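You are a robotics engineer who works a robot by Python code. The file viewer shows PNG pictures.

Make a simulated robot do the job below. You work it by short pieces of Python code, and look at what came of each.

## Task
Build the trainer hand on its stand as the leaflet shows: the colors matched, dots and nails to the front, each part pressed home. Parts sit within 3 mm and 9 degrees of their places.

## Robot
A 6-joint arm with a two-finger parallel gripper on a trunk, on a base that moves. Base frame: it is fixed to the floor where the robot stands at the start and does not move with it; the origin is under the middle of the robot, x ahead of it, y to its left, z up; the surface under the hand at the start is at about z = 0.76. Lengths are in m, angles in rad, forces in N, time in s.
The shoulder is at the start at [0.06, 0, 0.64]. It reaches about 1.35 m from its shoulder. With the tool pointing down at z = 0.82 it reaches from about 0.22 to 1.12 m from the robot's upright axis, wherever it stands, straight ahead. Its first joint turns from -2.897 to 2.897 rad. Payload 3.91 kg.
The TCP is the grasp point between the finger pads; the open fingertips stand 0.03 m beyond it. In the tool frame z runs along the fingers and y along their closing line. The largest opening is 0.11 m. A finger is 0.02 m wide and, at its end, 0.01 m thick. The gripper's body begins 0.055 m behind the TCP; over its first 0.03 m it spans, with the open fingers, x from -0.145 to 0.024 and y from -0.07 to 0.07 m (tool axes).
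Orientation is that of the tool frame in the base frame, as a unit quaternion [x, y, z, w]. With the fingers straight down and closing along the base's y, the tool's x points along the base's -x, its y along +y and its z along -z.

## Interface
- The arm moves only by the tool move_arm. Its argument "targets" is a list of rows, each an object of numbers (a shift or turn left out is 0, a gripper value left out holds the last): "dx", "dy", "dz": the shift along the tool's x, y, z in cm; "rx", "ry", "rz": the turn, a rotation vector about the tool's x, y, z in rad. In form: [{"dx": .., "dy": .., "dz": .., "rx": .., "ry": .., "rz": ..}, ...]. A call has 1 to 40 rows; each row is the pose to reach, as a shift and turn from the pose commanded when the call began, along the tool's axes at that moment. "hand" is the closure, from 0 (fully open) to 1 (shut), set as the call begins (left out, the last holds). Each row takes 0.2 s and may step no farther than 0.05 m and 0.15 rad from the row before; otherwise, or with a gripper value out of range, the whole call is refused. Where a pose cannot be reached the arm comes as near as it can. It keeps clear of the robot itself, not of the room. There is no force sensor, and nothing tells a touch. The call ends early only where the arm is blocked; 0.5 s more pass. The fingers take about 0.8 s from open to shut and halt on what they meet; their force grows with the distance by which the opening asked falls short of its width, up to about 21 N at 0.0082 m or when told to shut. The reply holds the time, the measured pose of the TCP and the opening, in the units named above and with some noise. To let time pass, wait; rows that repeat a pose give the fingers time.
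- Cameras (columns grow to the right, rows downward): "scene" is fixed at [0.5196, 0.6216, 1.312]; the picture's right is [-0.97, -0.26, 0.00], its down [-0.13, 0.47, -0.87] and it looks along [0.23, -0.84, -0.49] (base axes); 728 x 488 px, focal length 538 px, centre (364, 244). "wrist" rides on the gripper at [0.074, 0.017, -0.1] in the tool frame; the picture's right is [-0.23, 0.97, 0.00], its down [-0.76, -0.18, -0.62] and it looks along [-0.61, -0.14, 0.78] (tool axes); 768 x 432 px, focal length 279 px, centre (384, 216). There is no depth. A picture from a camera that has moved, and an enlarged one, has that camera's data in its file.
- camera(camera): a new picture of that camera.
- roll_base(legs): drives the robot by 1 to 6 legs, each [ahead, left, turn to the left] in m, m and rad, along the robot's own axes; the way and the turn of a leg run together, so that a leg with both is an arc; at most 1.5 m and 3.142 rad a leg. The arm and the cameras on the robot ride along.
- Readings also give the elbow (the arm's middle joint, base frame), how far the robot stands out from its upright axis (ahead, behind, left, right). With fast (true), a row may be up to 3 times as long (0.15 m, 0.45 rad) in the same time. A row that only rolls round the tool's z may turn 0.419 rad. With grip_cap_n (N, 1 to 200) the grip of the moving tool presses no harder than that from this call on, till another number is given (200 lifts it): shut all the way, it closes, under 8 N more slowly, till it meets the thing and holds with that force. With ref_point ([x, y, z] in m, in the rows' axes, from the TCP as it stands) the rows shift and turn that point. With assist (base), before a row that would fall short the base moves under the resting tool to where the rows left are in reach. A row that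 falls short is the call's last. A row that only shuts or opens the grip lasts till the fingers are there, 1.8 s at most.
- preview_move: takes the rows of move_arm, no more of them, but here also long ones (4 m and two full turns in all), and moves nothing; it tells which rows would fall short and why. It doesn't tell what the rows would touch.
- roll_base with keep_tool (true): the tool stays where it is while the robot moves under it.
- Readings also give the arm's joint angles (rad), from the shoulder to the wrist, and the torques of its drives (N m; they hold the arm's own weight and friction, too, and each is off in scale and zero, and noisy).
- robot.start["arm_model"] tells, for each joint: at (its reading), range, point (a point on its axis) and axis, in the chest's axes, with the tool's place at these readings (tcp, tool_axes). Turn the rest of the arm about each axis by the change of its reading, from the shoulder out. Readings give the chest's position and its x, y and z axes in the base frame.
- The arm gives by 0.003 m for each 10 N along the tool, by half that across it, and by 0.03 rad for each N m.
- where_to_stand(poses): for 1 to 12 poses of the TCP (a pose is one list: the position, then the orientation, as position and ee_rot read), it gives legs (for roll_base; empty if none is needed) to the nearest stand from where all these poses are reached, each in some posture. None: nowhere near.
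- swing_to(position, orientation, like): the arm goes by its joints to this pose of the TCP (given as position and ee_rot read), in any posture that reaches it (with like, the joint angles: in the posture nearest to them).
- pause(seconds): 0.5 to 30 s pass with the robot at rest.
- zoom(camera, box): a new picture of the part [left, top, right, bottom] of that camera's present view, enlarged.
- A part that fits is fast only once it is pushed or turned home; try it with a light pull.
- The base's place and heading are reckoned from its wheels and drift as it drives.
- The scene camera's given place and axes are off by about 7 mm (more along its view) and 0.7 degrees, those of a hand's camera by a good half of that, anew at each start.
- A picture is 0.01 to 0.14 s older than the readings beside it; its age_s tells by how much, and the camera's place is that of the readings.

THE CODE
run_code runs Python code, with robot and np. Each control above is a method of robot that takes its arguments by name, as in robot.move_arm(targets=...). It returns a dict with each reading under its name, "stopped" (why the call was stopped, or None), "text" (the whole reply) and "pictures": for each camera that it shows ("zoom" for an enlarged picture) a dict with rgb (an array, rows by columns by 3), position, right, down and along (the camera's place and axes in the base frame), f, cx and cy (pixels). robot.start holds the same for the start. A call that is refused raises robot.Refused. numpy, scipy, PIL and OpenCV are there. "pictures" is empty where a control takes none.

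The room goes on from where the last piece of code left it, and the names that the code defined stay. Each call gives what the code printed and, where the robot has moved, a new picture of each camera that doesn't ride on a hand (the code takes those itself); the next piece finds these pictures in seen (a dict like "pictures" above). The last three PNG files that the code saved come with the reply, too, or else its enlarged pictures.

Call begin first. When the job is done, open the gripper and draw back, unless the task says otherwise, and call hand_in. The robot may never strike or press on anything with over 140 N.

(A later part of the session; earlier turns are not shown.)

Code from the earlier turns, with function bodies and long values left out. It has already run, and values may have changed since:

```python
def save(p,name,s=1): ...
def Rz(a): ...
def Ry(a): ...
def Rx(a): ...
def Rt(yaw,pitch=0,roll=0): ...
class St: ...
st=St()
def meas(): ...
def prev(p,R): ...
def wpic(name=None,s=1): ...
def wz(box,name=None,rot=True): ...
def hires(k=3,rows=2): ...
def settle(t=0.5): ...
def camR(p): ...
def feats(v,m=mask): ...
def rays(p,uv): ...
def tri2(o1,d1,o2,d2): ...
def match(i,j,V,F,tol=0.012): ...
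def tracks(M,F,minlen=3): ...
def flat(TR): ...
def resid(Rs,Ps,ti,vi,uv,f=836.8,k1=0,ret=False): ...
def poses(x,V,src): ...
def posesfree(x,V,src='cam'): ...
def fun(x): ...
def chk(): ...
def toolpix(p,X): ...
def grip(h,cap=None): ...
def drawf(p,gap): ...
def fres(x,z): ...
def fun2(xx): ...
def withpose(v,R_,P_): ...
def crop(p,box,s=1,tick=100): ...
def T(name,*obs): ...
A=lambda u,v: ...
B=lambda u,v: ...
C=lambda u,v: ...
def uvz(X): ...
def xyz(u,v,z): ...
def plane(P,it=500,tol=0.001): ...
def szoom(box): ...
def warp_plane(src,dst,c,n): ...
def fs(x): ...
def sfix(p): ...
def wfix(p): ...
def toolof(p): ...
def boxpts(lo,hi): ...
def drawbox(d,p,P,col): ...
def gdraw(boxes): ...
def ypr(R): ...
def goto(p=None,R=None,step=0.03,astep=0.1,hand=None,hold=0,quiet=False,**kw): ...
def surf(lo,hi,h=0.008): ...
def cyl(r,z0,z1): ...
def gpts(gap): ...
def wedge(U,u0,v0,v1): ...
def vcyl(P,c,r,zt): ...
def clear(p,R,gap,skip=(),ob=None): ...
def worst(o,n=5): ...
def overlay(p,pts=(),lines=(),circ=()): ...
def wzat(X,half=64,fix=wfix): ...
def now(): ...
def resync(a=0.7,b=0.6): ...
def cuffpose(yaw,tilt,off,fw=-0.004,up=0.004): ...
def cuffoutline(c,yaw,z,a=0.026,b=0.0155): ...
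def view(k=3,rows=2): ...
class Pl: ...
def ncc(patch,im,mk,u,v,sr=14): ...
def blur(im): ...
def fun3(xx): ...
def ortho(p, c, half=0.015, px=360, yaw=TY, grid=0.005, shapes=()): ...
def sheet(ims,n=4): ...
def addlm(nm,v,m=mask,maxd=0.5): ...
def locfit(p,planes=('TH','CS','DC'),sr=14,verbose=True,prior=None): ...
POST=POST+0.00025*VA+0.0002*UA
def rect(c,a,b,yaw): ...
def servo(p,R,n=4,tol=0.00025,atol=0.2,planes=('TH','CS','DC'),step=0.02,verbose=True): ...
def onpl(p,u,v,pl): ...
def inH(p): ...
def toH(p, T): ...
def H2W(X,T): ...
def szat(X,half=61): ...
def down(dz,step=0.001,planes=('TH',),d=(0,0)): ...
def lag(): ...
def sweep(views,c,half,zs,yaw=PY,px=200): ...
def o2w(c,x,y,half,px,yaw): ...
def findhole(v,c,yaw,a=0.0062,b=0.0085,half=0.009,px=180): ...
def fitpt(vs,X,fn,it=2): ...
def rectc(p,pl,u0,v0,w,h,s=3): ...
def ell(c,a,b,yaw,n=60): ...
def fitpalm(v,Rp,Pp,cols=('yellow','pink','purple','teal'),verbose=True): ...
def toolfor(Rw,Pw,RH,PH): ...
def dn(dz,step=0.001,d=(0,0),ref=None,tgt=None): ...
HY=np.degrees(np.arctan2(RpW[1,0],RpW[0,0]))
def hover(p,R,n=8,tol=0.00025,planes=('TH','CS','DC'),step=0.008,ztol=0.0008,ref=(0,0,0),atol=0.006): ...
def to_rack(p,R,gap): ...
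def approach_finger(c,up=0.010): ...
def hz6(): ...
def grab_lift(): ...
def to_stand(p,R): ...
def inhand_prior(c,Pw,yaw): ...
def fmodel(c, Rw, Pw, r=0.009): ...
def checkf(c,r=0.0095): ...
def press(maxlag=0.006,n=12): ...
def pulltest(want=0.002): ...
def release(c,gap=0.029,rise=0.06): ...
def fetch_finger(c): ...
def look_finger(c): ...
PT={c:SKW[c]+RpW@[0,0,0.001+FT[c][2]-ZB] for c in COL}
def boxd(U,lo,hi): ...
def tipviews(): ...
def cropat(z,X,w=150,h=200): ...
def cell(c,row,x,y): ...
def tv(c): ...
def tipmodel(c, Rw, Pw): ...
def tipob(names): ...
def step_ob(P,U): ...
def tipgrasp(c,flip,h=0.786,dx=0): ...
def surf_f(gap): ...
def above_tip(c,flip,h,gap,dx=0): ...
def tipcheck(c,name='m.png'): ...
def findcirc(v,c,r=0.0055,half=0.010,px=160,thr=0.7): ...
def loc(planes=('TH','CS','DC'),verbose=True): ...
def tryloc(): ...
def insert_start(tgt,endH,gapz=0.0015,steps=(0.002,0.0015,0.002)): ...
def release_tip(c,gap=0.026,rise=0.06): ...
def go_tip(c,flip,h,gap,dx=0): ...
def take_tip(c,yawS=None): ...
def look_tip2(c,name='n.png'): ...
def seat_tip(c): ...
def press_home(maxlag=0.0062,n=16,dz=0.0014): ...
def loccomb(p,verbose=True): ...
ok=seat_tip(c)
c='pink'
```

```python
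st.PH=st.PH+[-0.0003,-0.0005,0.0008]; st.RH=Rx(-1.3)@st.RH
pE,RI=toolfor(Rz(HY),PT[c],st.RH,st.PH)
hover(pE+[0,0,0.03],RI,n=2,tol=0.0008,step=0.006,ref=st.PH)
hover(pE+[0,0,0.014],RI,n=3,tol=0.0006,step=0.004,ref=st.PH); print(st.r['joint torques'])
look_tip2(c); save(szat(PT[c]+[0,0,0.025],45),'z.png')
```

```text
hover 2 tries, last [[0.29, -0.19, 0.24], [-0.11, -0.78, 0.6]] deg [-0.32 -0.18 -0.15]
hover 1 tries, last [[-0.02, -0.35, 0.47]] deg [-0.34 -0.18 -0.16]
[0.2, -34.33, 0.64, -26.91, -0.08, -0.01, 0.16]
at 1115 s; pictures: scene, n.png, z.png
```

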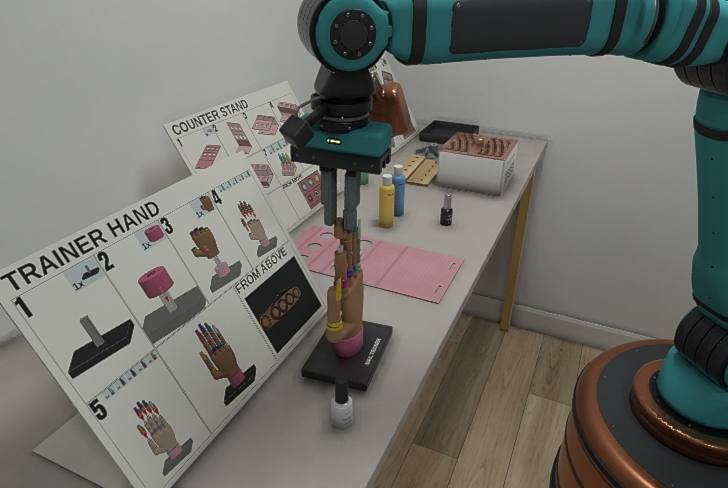

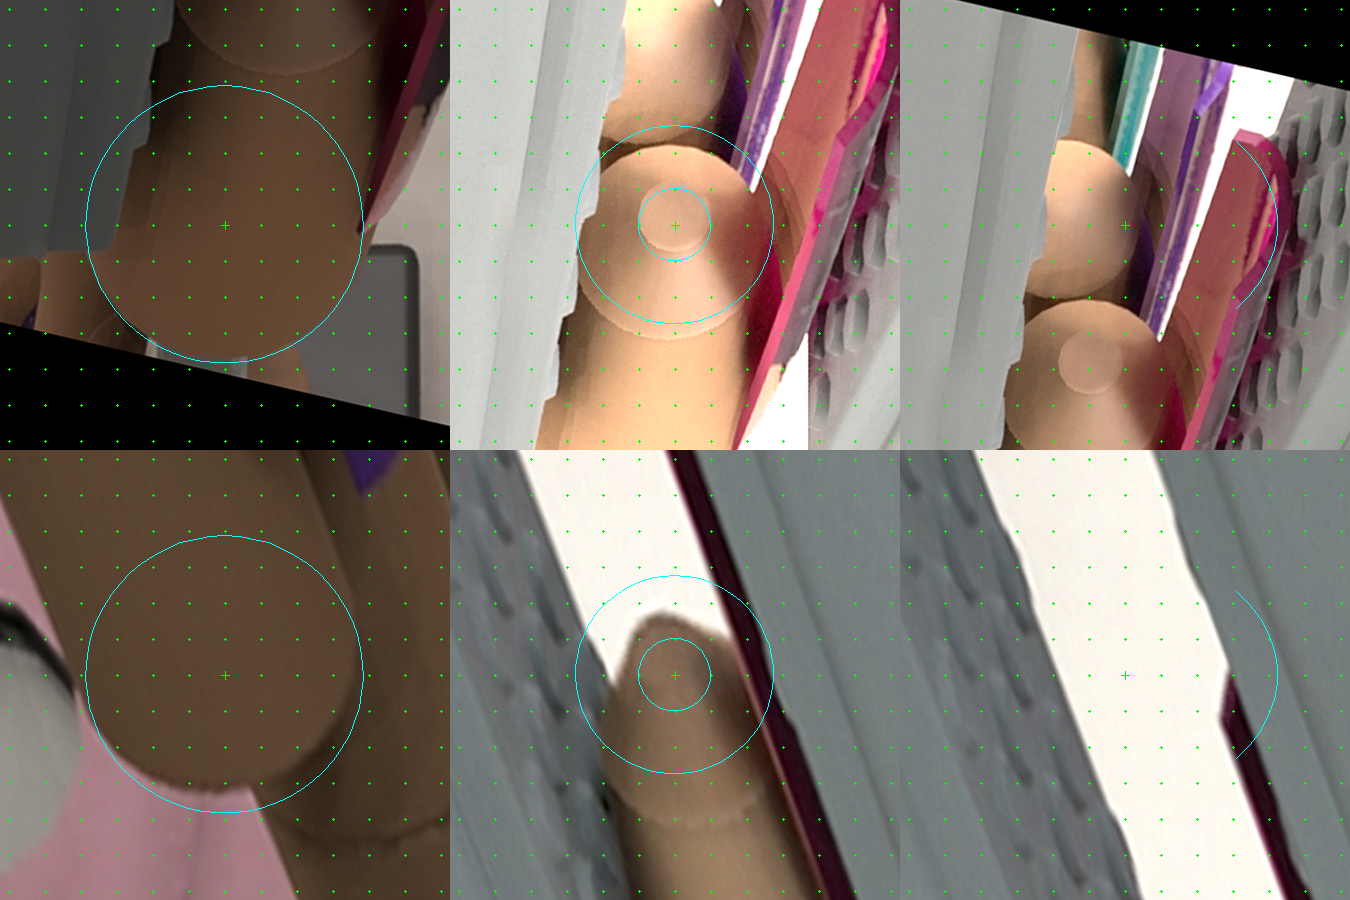

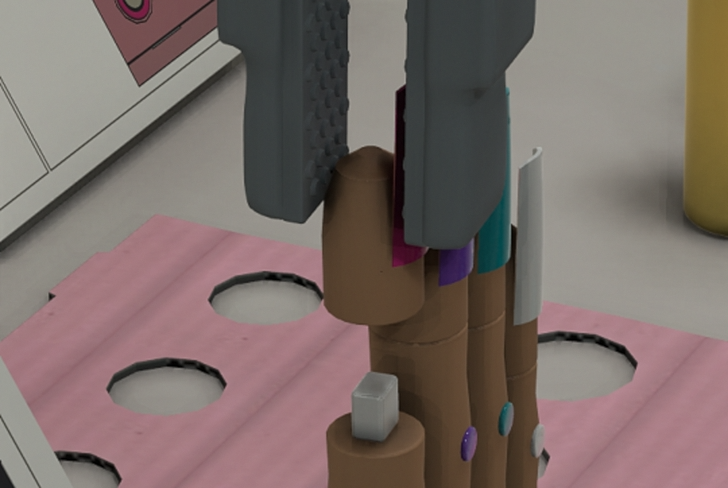

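```python
st.PH=st.PH+[0,-0.00005,0.0002]
ok=seat_tip(c); print(ok); save(szat(PT[c],45),'z.png')
```

```text
hover 2 tries, last [[0.26, -0.55, 1.03], [0.29, 0.4, 0.4]] deg [ 0.09  0.01 -0.17]
hover 9 tries, last [[0.97, -0.47, 0.23], [0.09, 0.01, -0.38]] deg [ 0.05 -0.28 -0.16]
lag 0.22 | part end - target mm [0.17 0.83 0.13] deg [ 0.04 -0.28 -0.18] tq -0.02 -34.43 -27.32 -0.14 -0.11 gap 0.0152
lag 0.17 | part end - target mm [-0.11  0.45 -1.24] deg [-0.01  0.15 -0.15] tq 0.65 -35.71 -27.38 -0.27 -0.04 gap 0.0152
lag 0.82 | part end - target mm [ 0.03  0.45 -1.89] deg [ 0.02  0.22 -0.16] tq 1.09 -33.29 -26.22 -0.37 -0.09 gap 0.0152
lag 1.53 | part end - target mm [-0.19  0.45 -2.47] deg [ 0.1  -0.04 -0.16] tq 0.31 -33.06 -23.67 -0.35 0.41 gap 0.0152
lag 1.86 | part end - target mm [-0.17  0.4  -3.44] deg [ 0.11 -0.04 -0.15] tq 0.72 -32.25 -22.6 -0.38 0.35 gap 0.0152
lag 2.52 | part end - target mm [-0.02  0.35 -4.18] deg [ 0.07  0.1  -0.14] tq 0.91 -30.12 -22.06 -0.35 0.04 gap 0.0152
lag 3.40 | part end - target mm [-0.15  0.37 -4.69] deg [ 0.12 -0.06 -0.15] tq 0.65 -30.77 -20.65 -0.35 0.37 gap 0.0152
lag 2.56 | part end - target mm [-0.05  0.57 -6.94] deg [-0.16  0.08 -0.17] tq -0.69 -30.58 -22.99 0.1 -0.25 gap 0.0152
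lag 2.44 | part end - target mm [-0.25  0.52 -8.46] deg [-0.09  0.02 -0.16] tq -1.5 -30.99 -22.54 0.07 0.1 gap 0.0152
lag 3.71 | part end - target mm [-0.1   0.42 -8.59] deg [ 0.    0.01 -0.14] tq 0.35 -29.39 -21.05 -0.13 0.0 gap 0.0152
lag 5.03 | part end - target mm [-0.04  0.37 -8.67] deg [ 0.09  0.01 -0.14] tq 1.08 -25.89 -18.21 -0.43 0.01 gap 0.0152
lag 6.37 | part end - target mm [ 0.    0.34 -8.72] deg [ 0.1  -0.03 -0.15] tq 0.66 -24.57 -15.77 -0.47 0.12 gap 0.0152
depth mm 8.724951970409567
True
at 1140 s; pictures: scene, n.png, z.png
```

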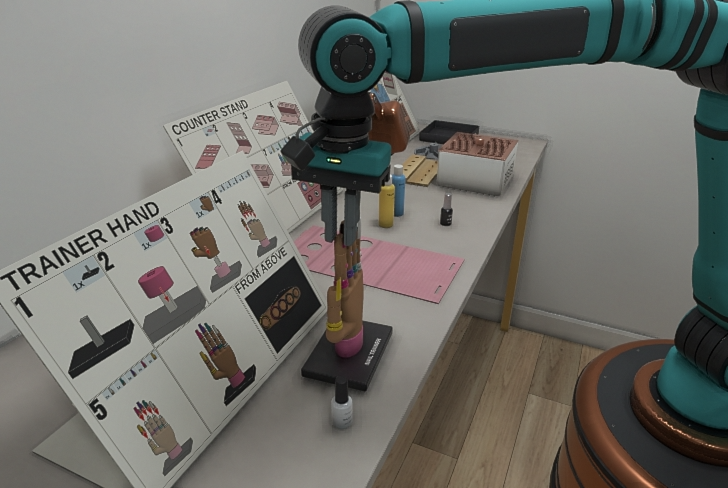

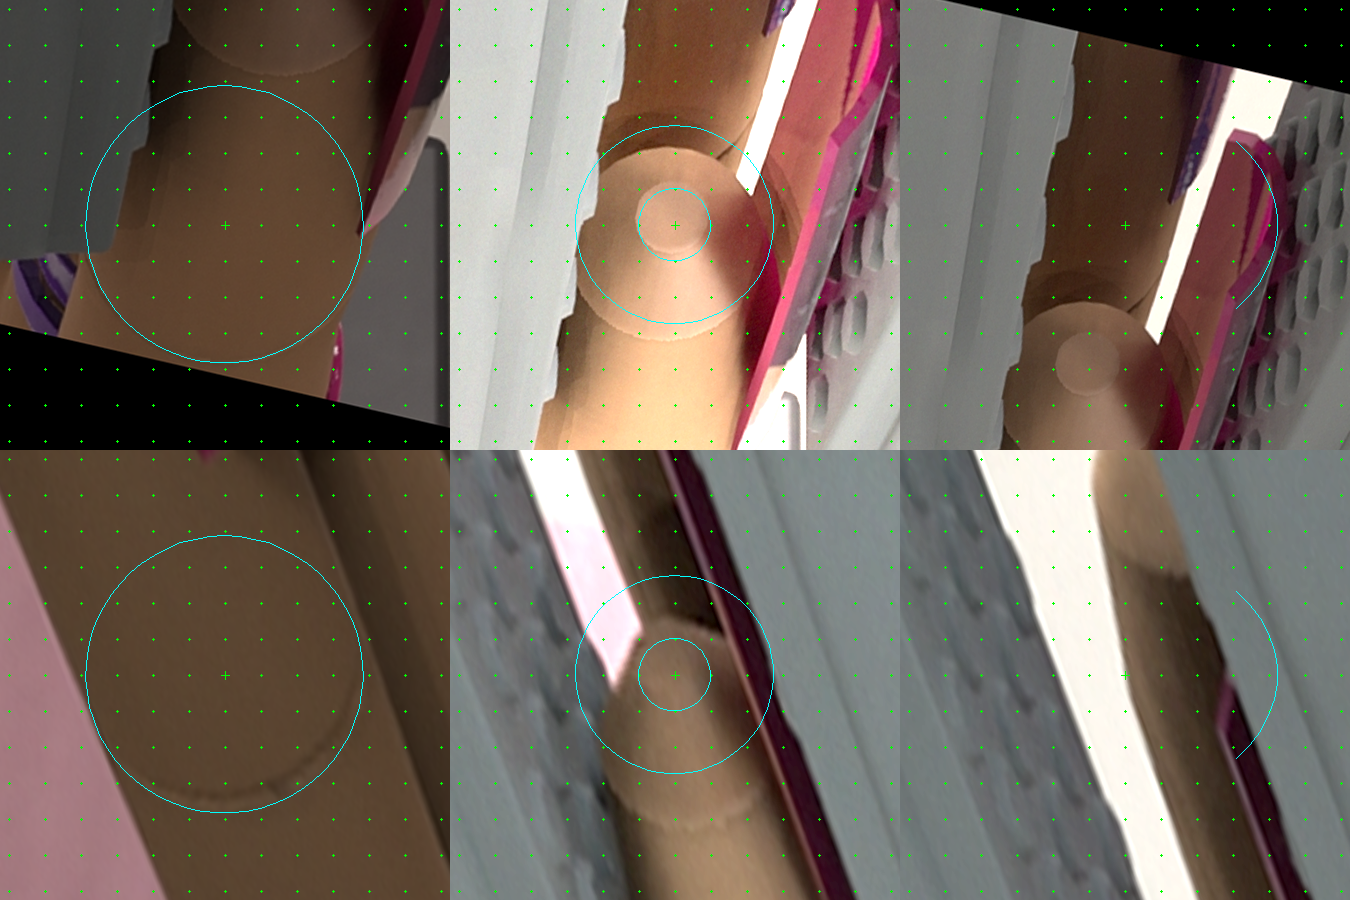

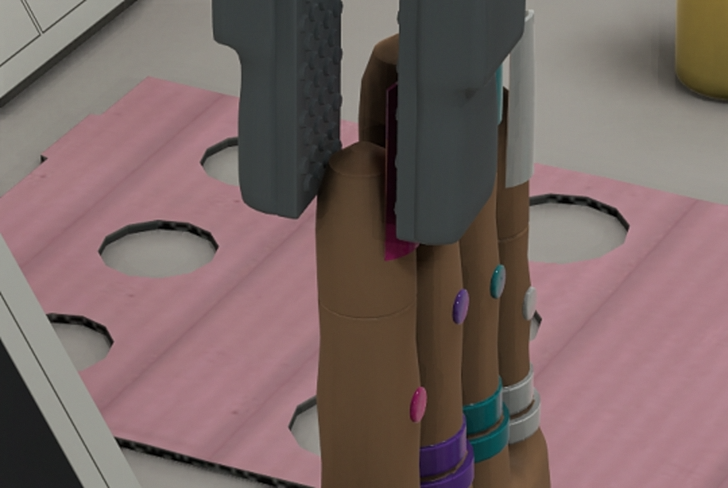

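```python
release_tip(c,0.025,0.10); print(st.p)
save(szat(np.r_[POST[:2],0.96],75),'z.png'); save(szat(np.r_[POST[:2],0.85],100),'y.png')
```

```text
lag 0.99 | part end - target mm [ 0.09  0.39 -8.74] deg [-0.01  0.18 -0.17] tq 0.95 -31.6 -24.38 -0.52 -0.38 gap 0.0152
gap 0.0252 None
[0.6971 0.0312 1.1047]
at 1145 s; pictures: scene, z.png, y.png
```

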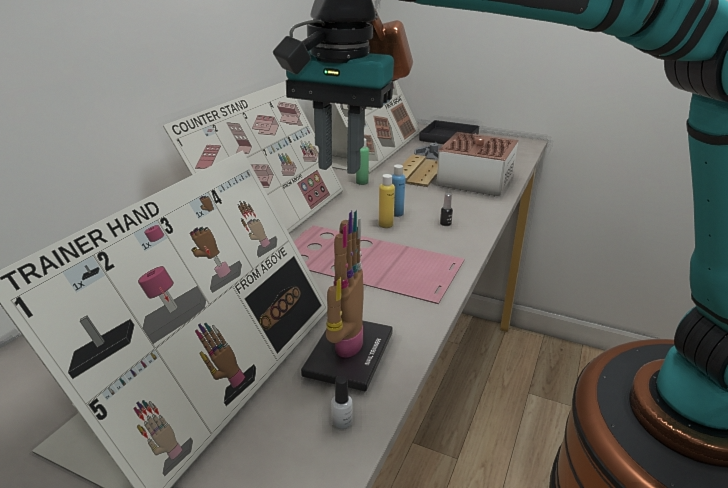

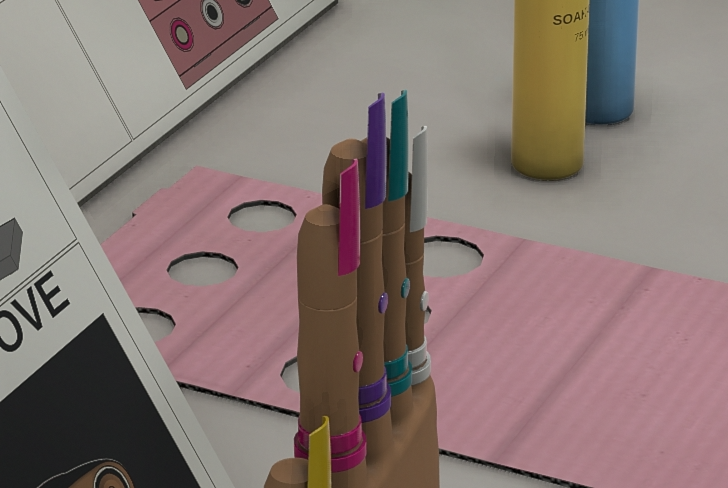

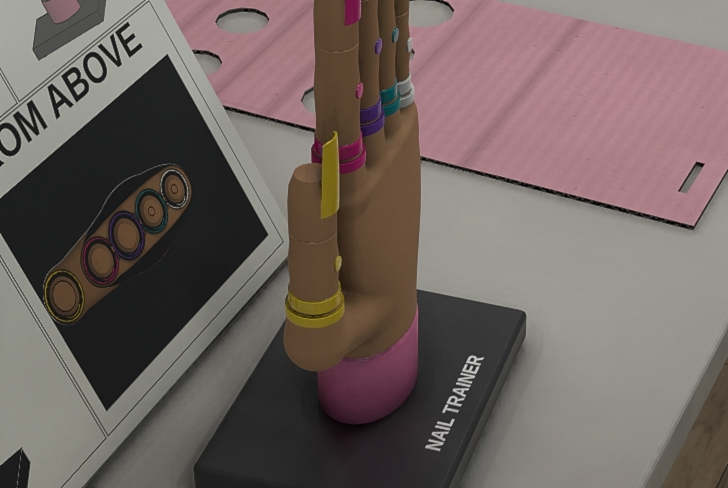

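```python
goto([0.62,0.02,1.11],Rt(-50),step=0.025,quiet=True)
goto([0.58,0.02,1.10],Rt(-4),step=0.025,quiet=True)
goto([0.58,0.02,1.02],Rt(-4),step=0.02,quiet=True); settle()
p=wpic('w.png')
```

```text
at 1152 s; pictures: scene, w.png
```

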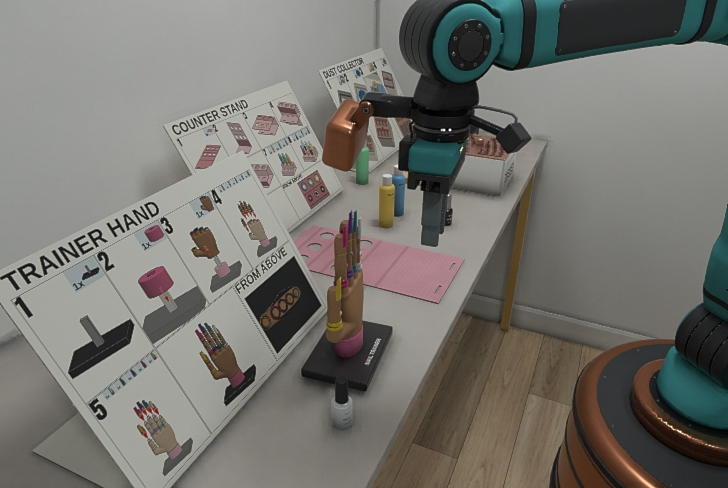

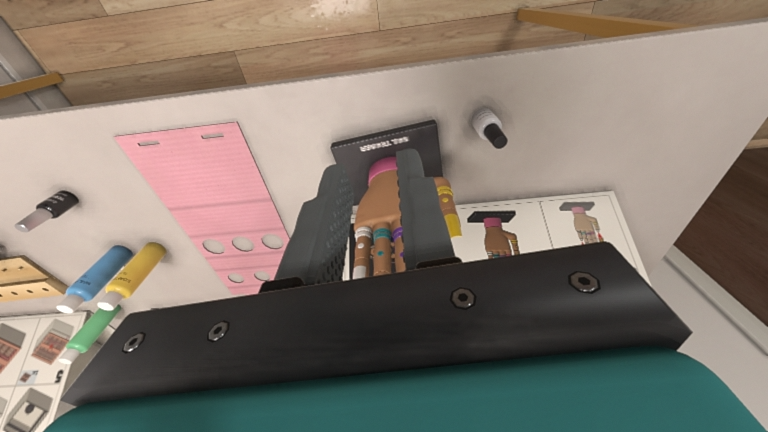

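```python
grip(0,200)
goto([0.56,0.01,1.02],Rt(-4,-15),step=0.015,quiet=True)
goto([0.57,0.01,0.99],Rt(-4,-35),step=0.015,quiet=True); settle()
p=wpic('w.png'); q=wz([210,20,590,234],'z.png')
```

```text
gap 0.1096 None
at 1155 s; pictures: scene, w.png, z.png
```

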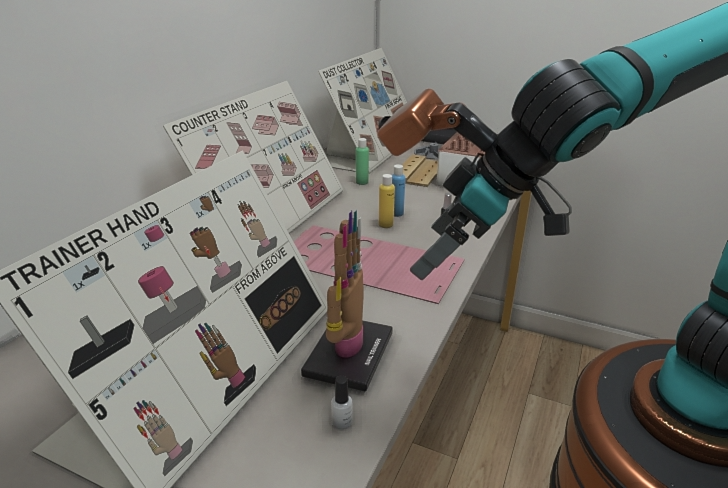

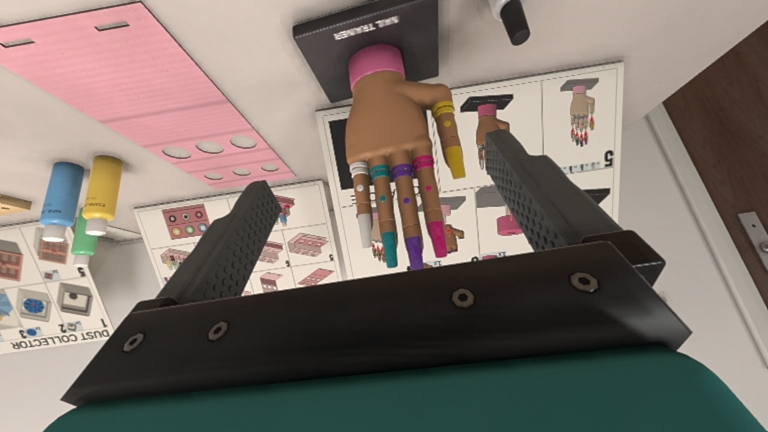

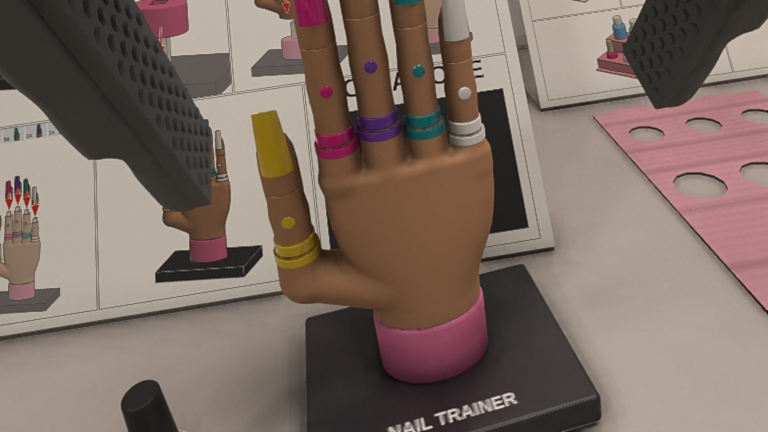

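```python
q=wz([290,145,520,275],'z.png')
q=wz([335,140,455,208],'y.png')
z=robot.zoom(camera='scene',box=[140,310,300,417])['pictures']['zoom']; save(z['rgb'],'x.png')
```

```text
at 1155 s; pictures: z.png, y.png, x.png
```

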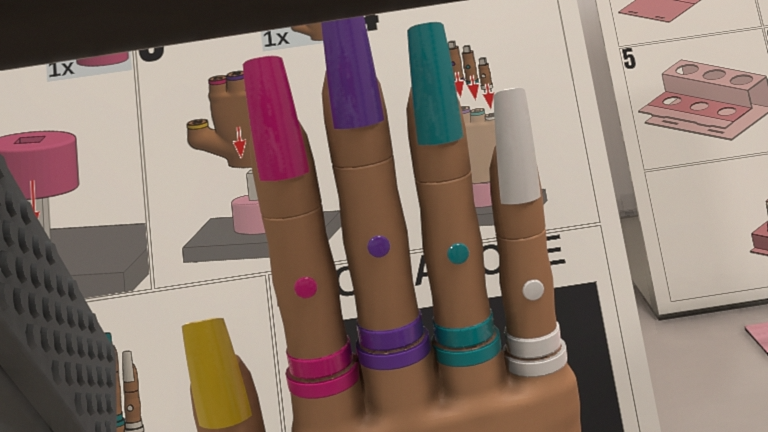

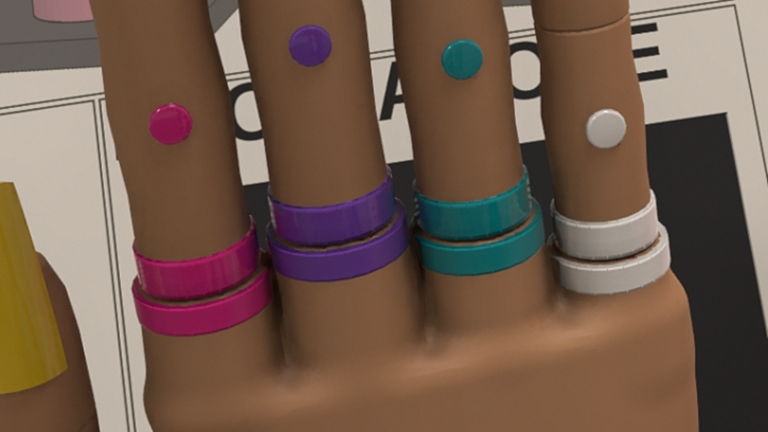

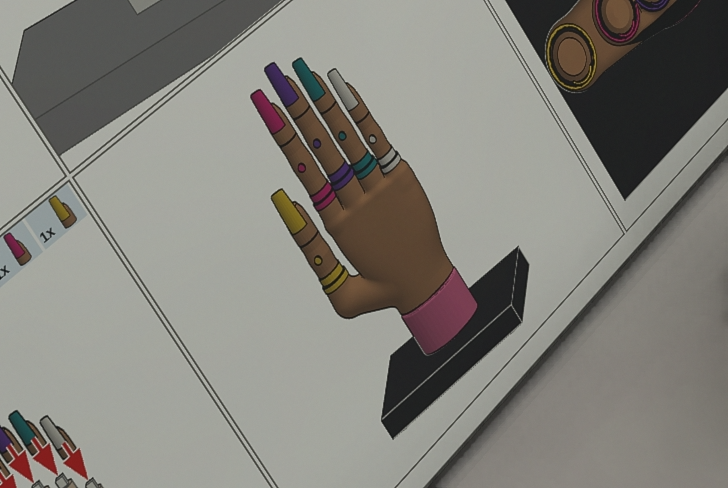

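```python
goto([0.52,0.0,1.06],Rt(-4,-15),step=0.02,quiet=True)
goto([0.45,-0.15,1.18],Rt(0),step=0.03,quiet=True); r=robot.pause(seconds=3); print(r['finger_gap'])
now=robot.camera(camera='scene')['pictures']['scene']['rgb']; s0=robot.start['pictures']['scene']['rgb']
save(np.hstack([s0,now]),'x.png')
save(np.hstack([s0[100:250,310:550],now[100:250,310:550]]),'y.png',3)
save(szat(np.r_[POST[:2],0.89],170),'z.png')
```

```text
0.1096
at 1162 s; pictures: scene, x.png, y.png, z.png
```

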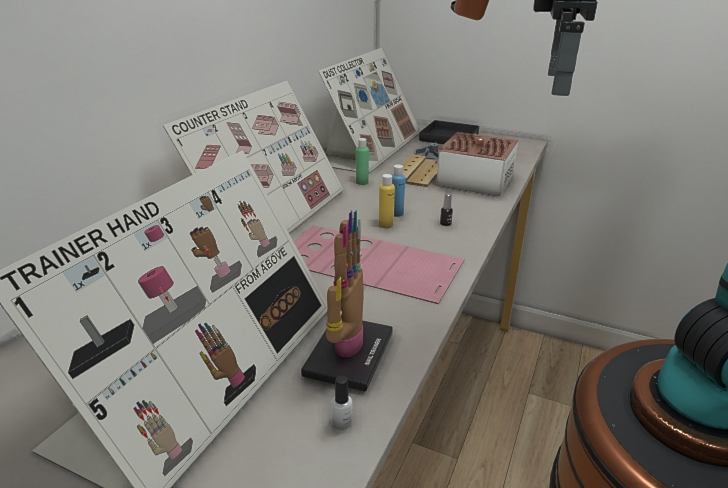

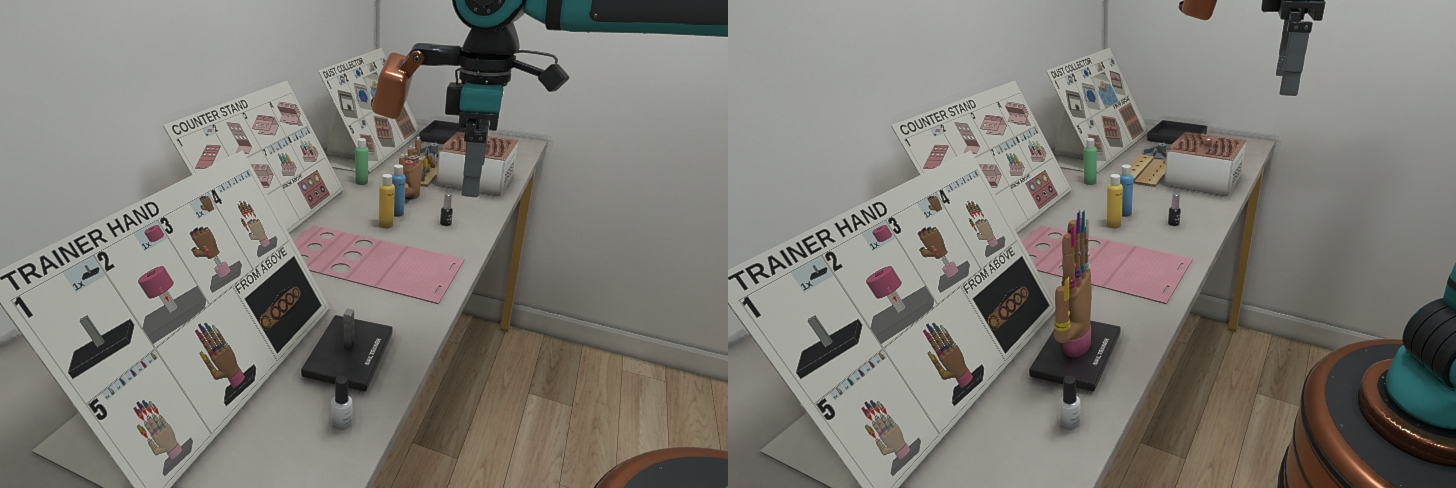

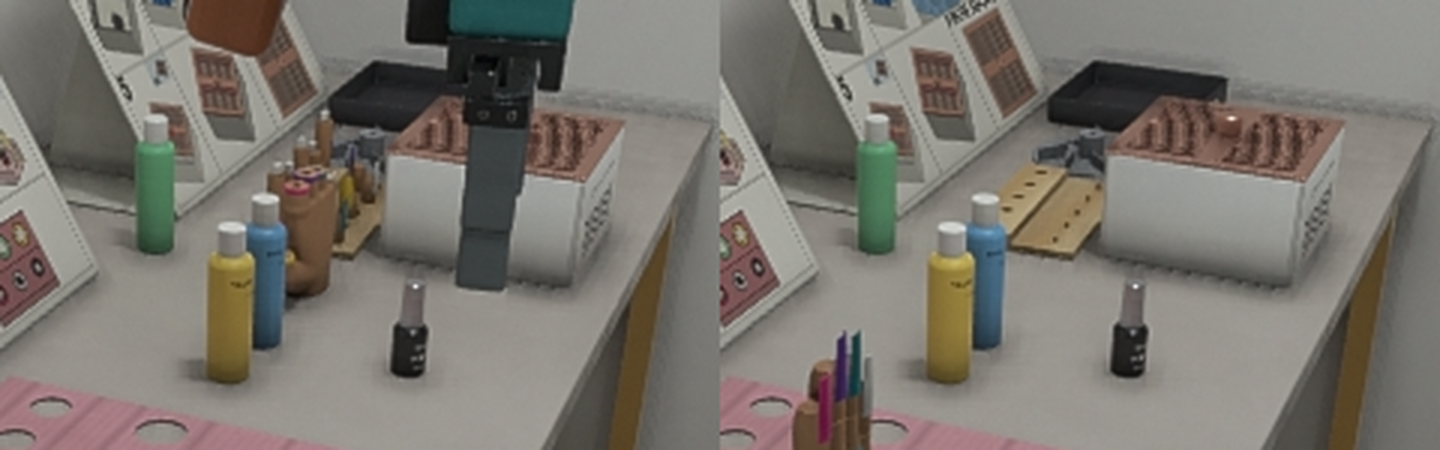

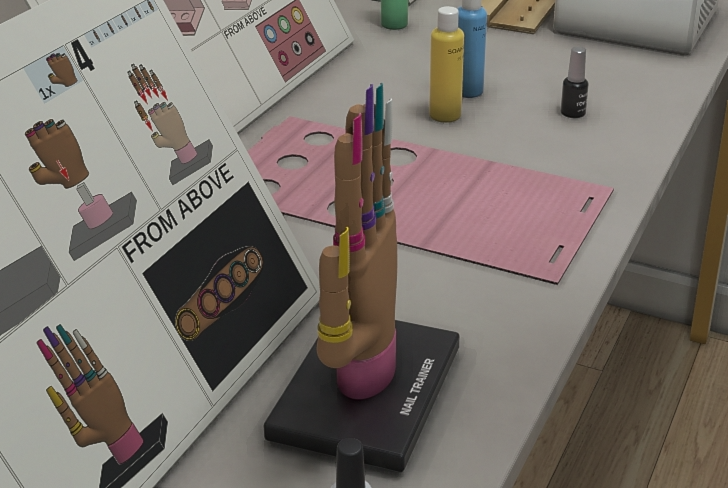

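Request:
hand_in()

```text
Handed in.
```

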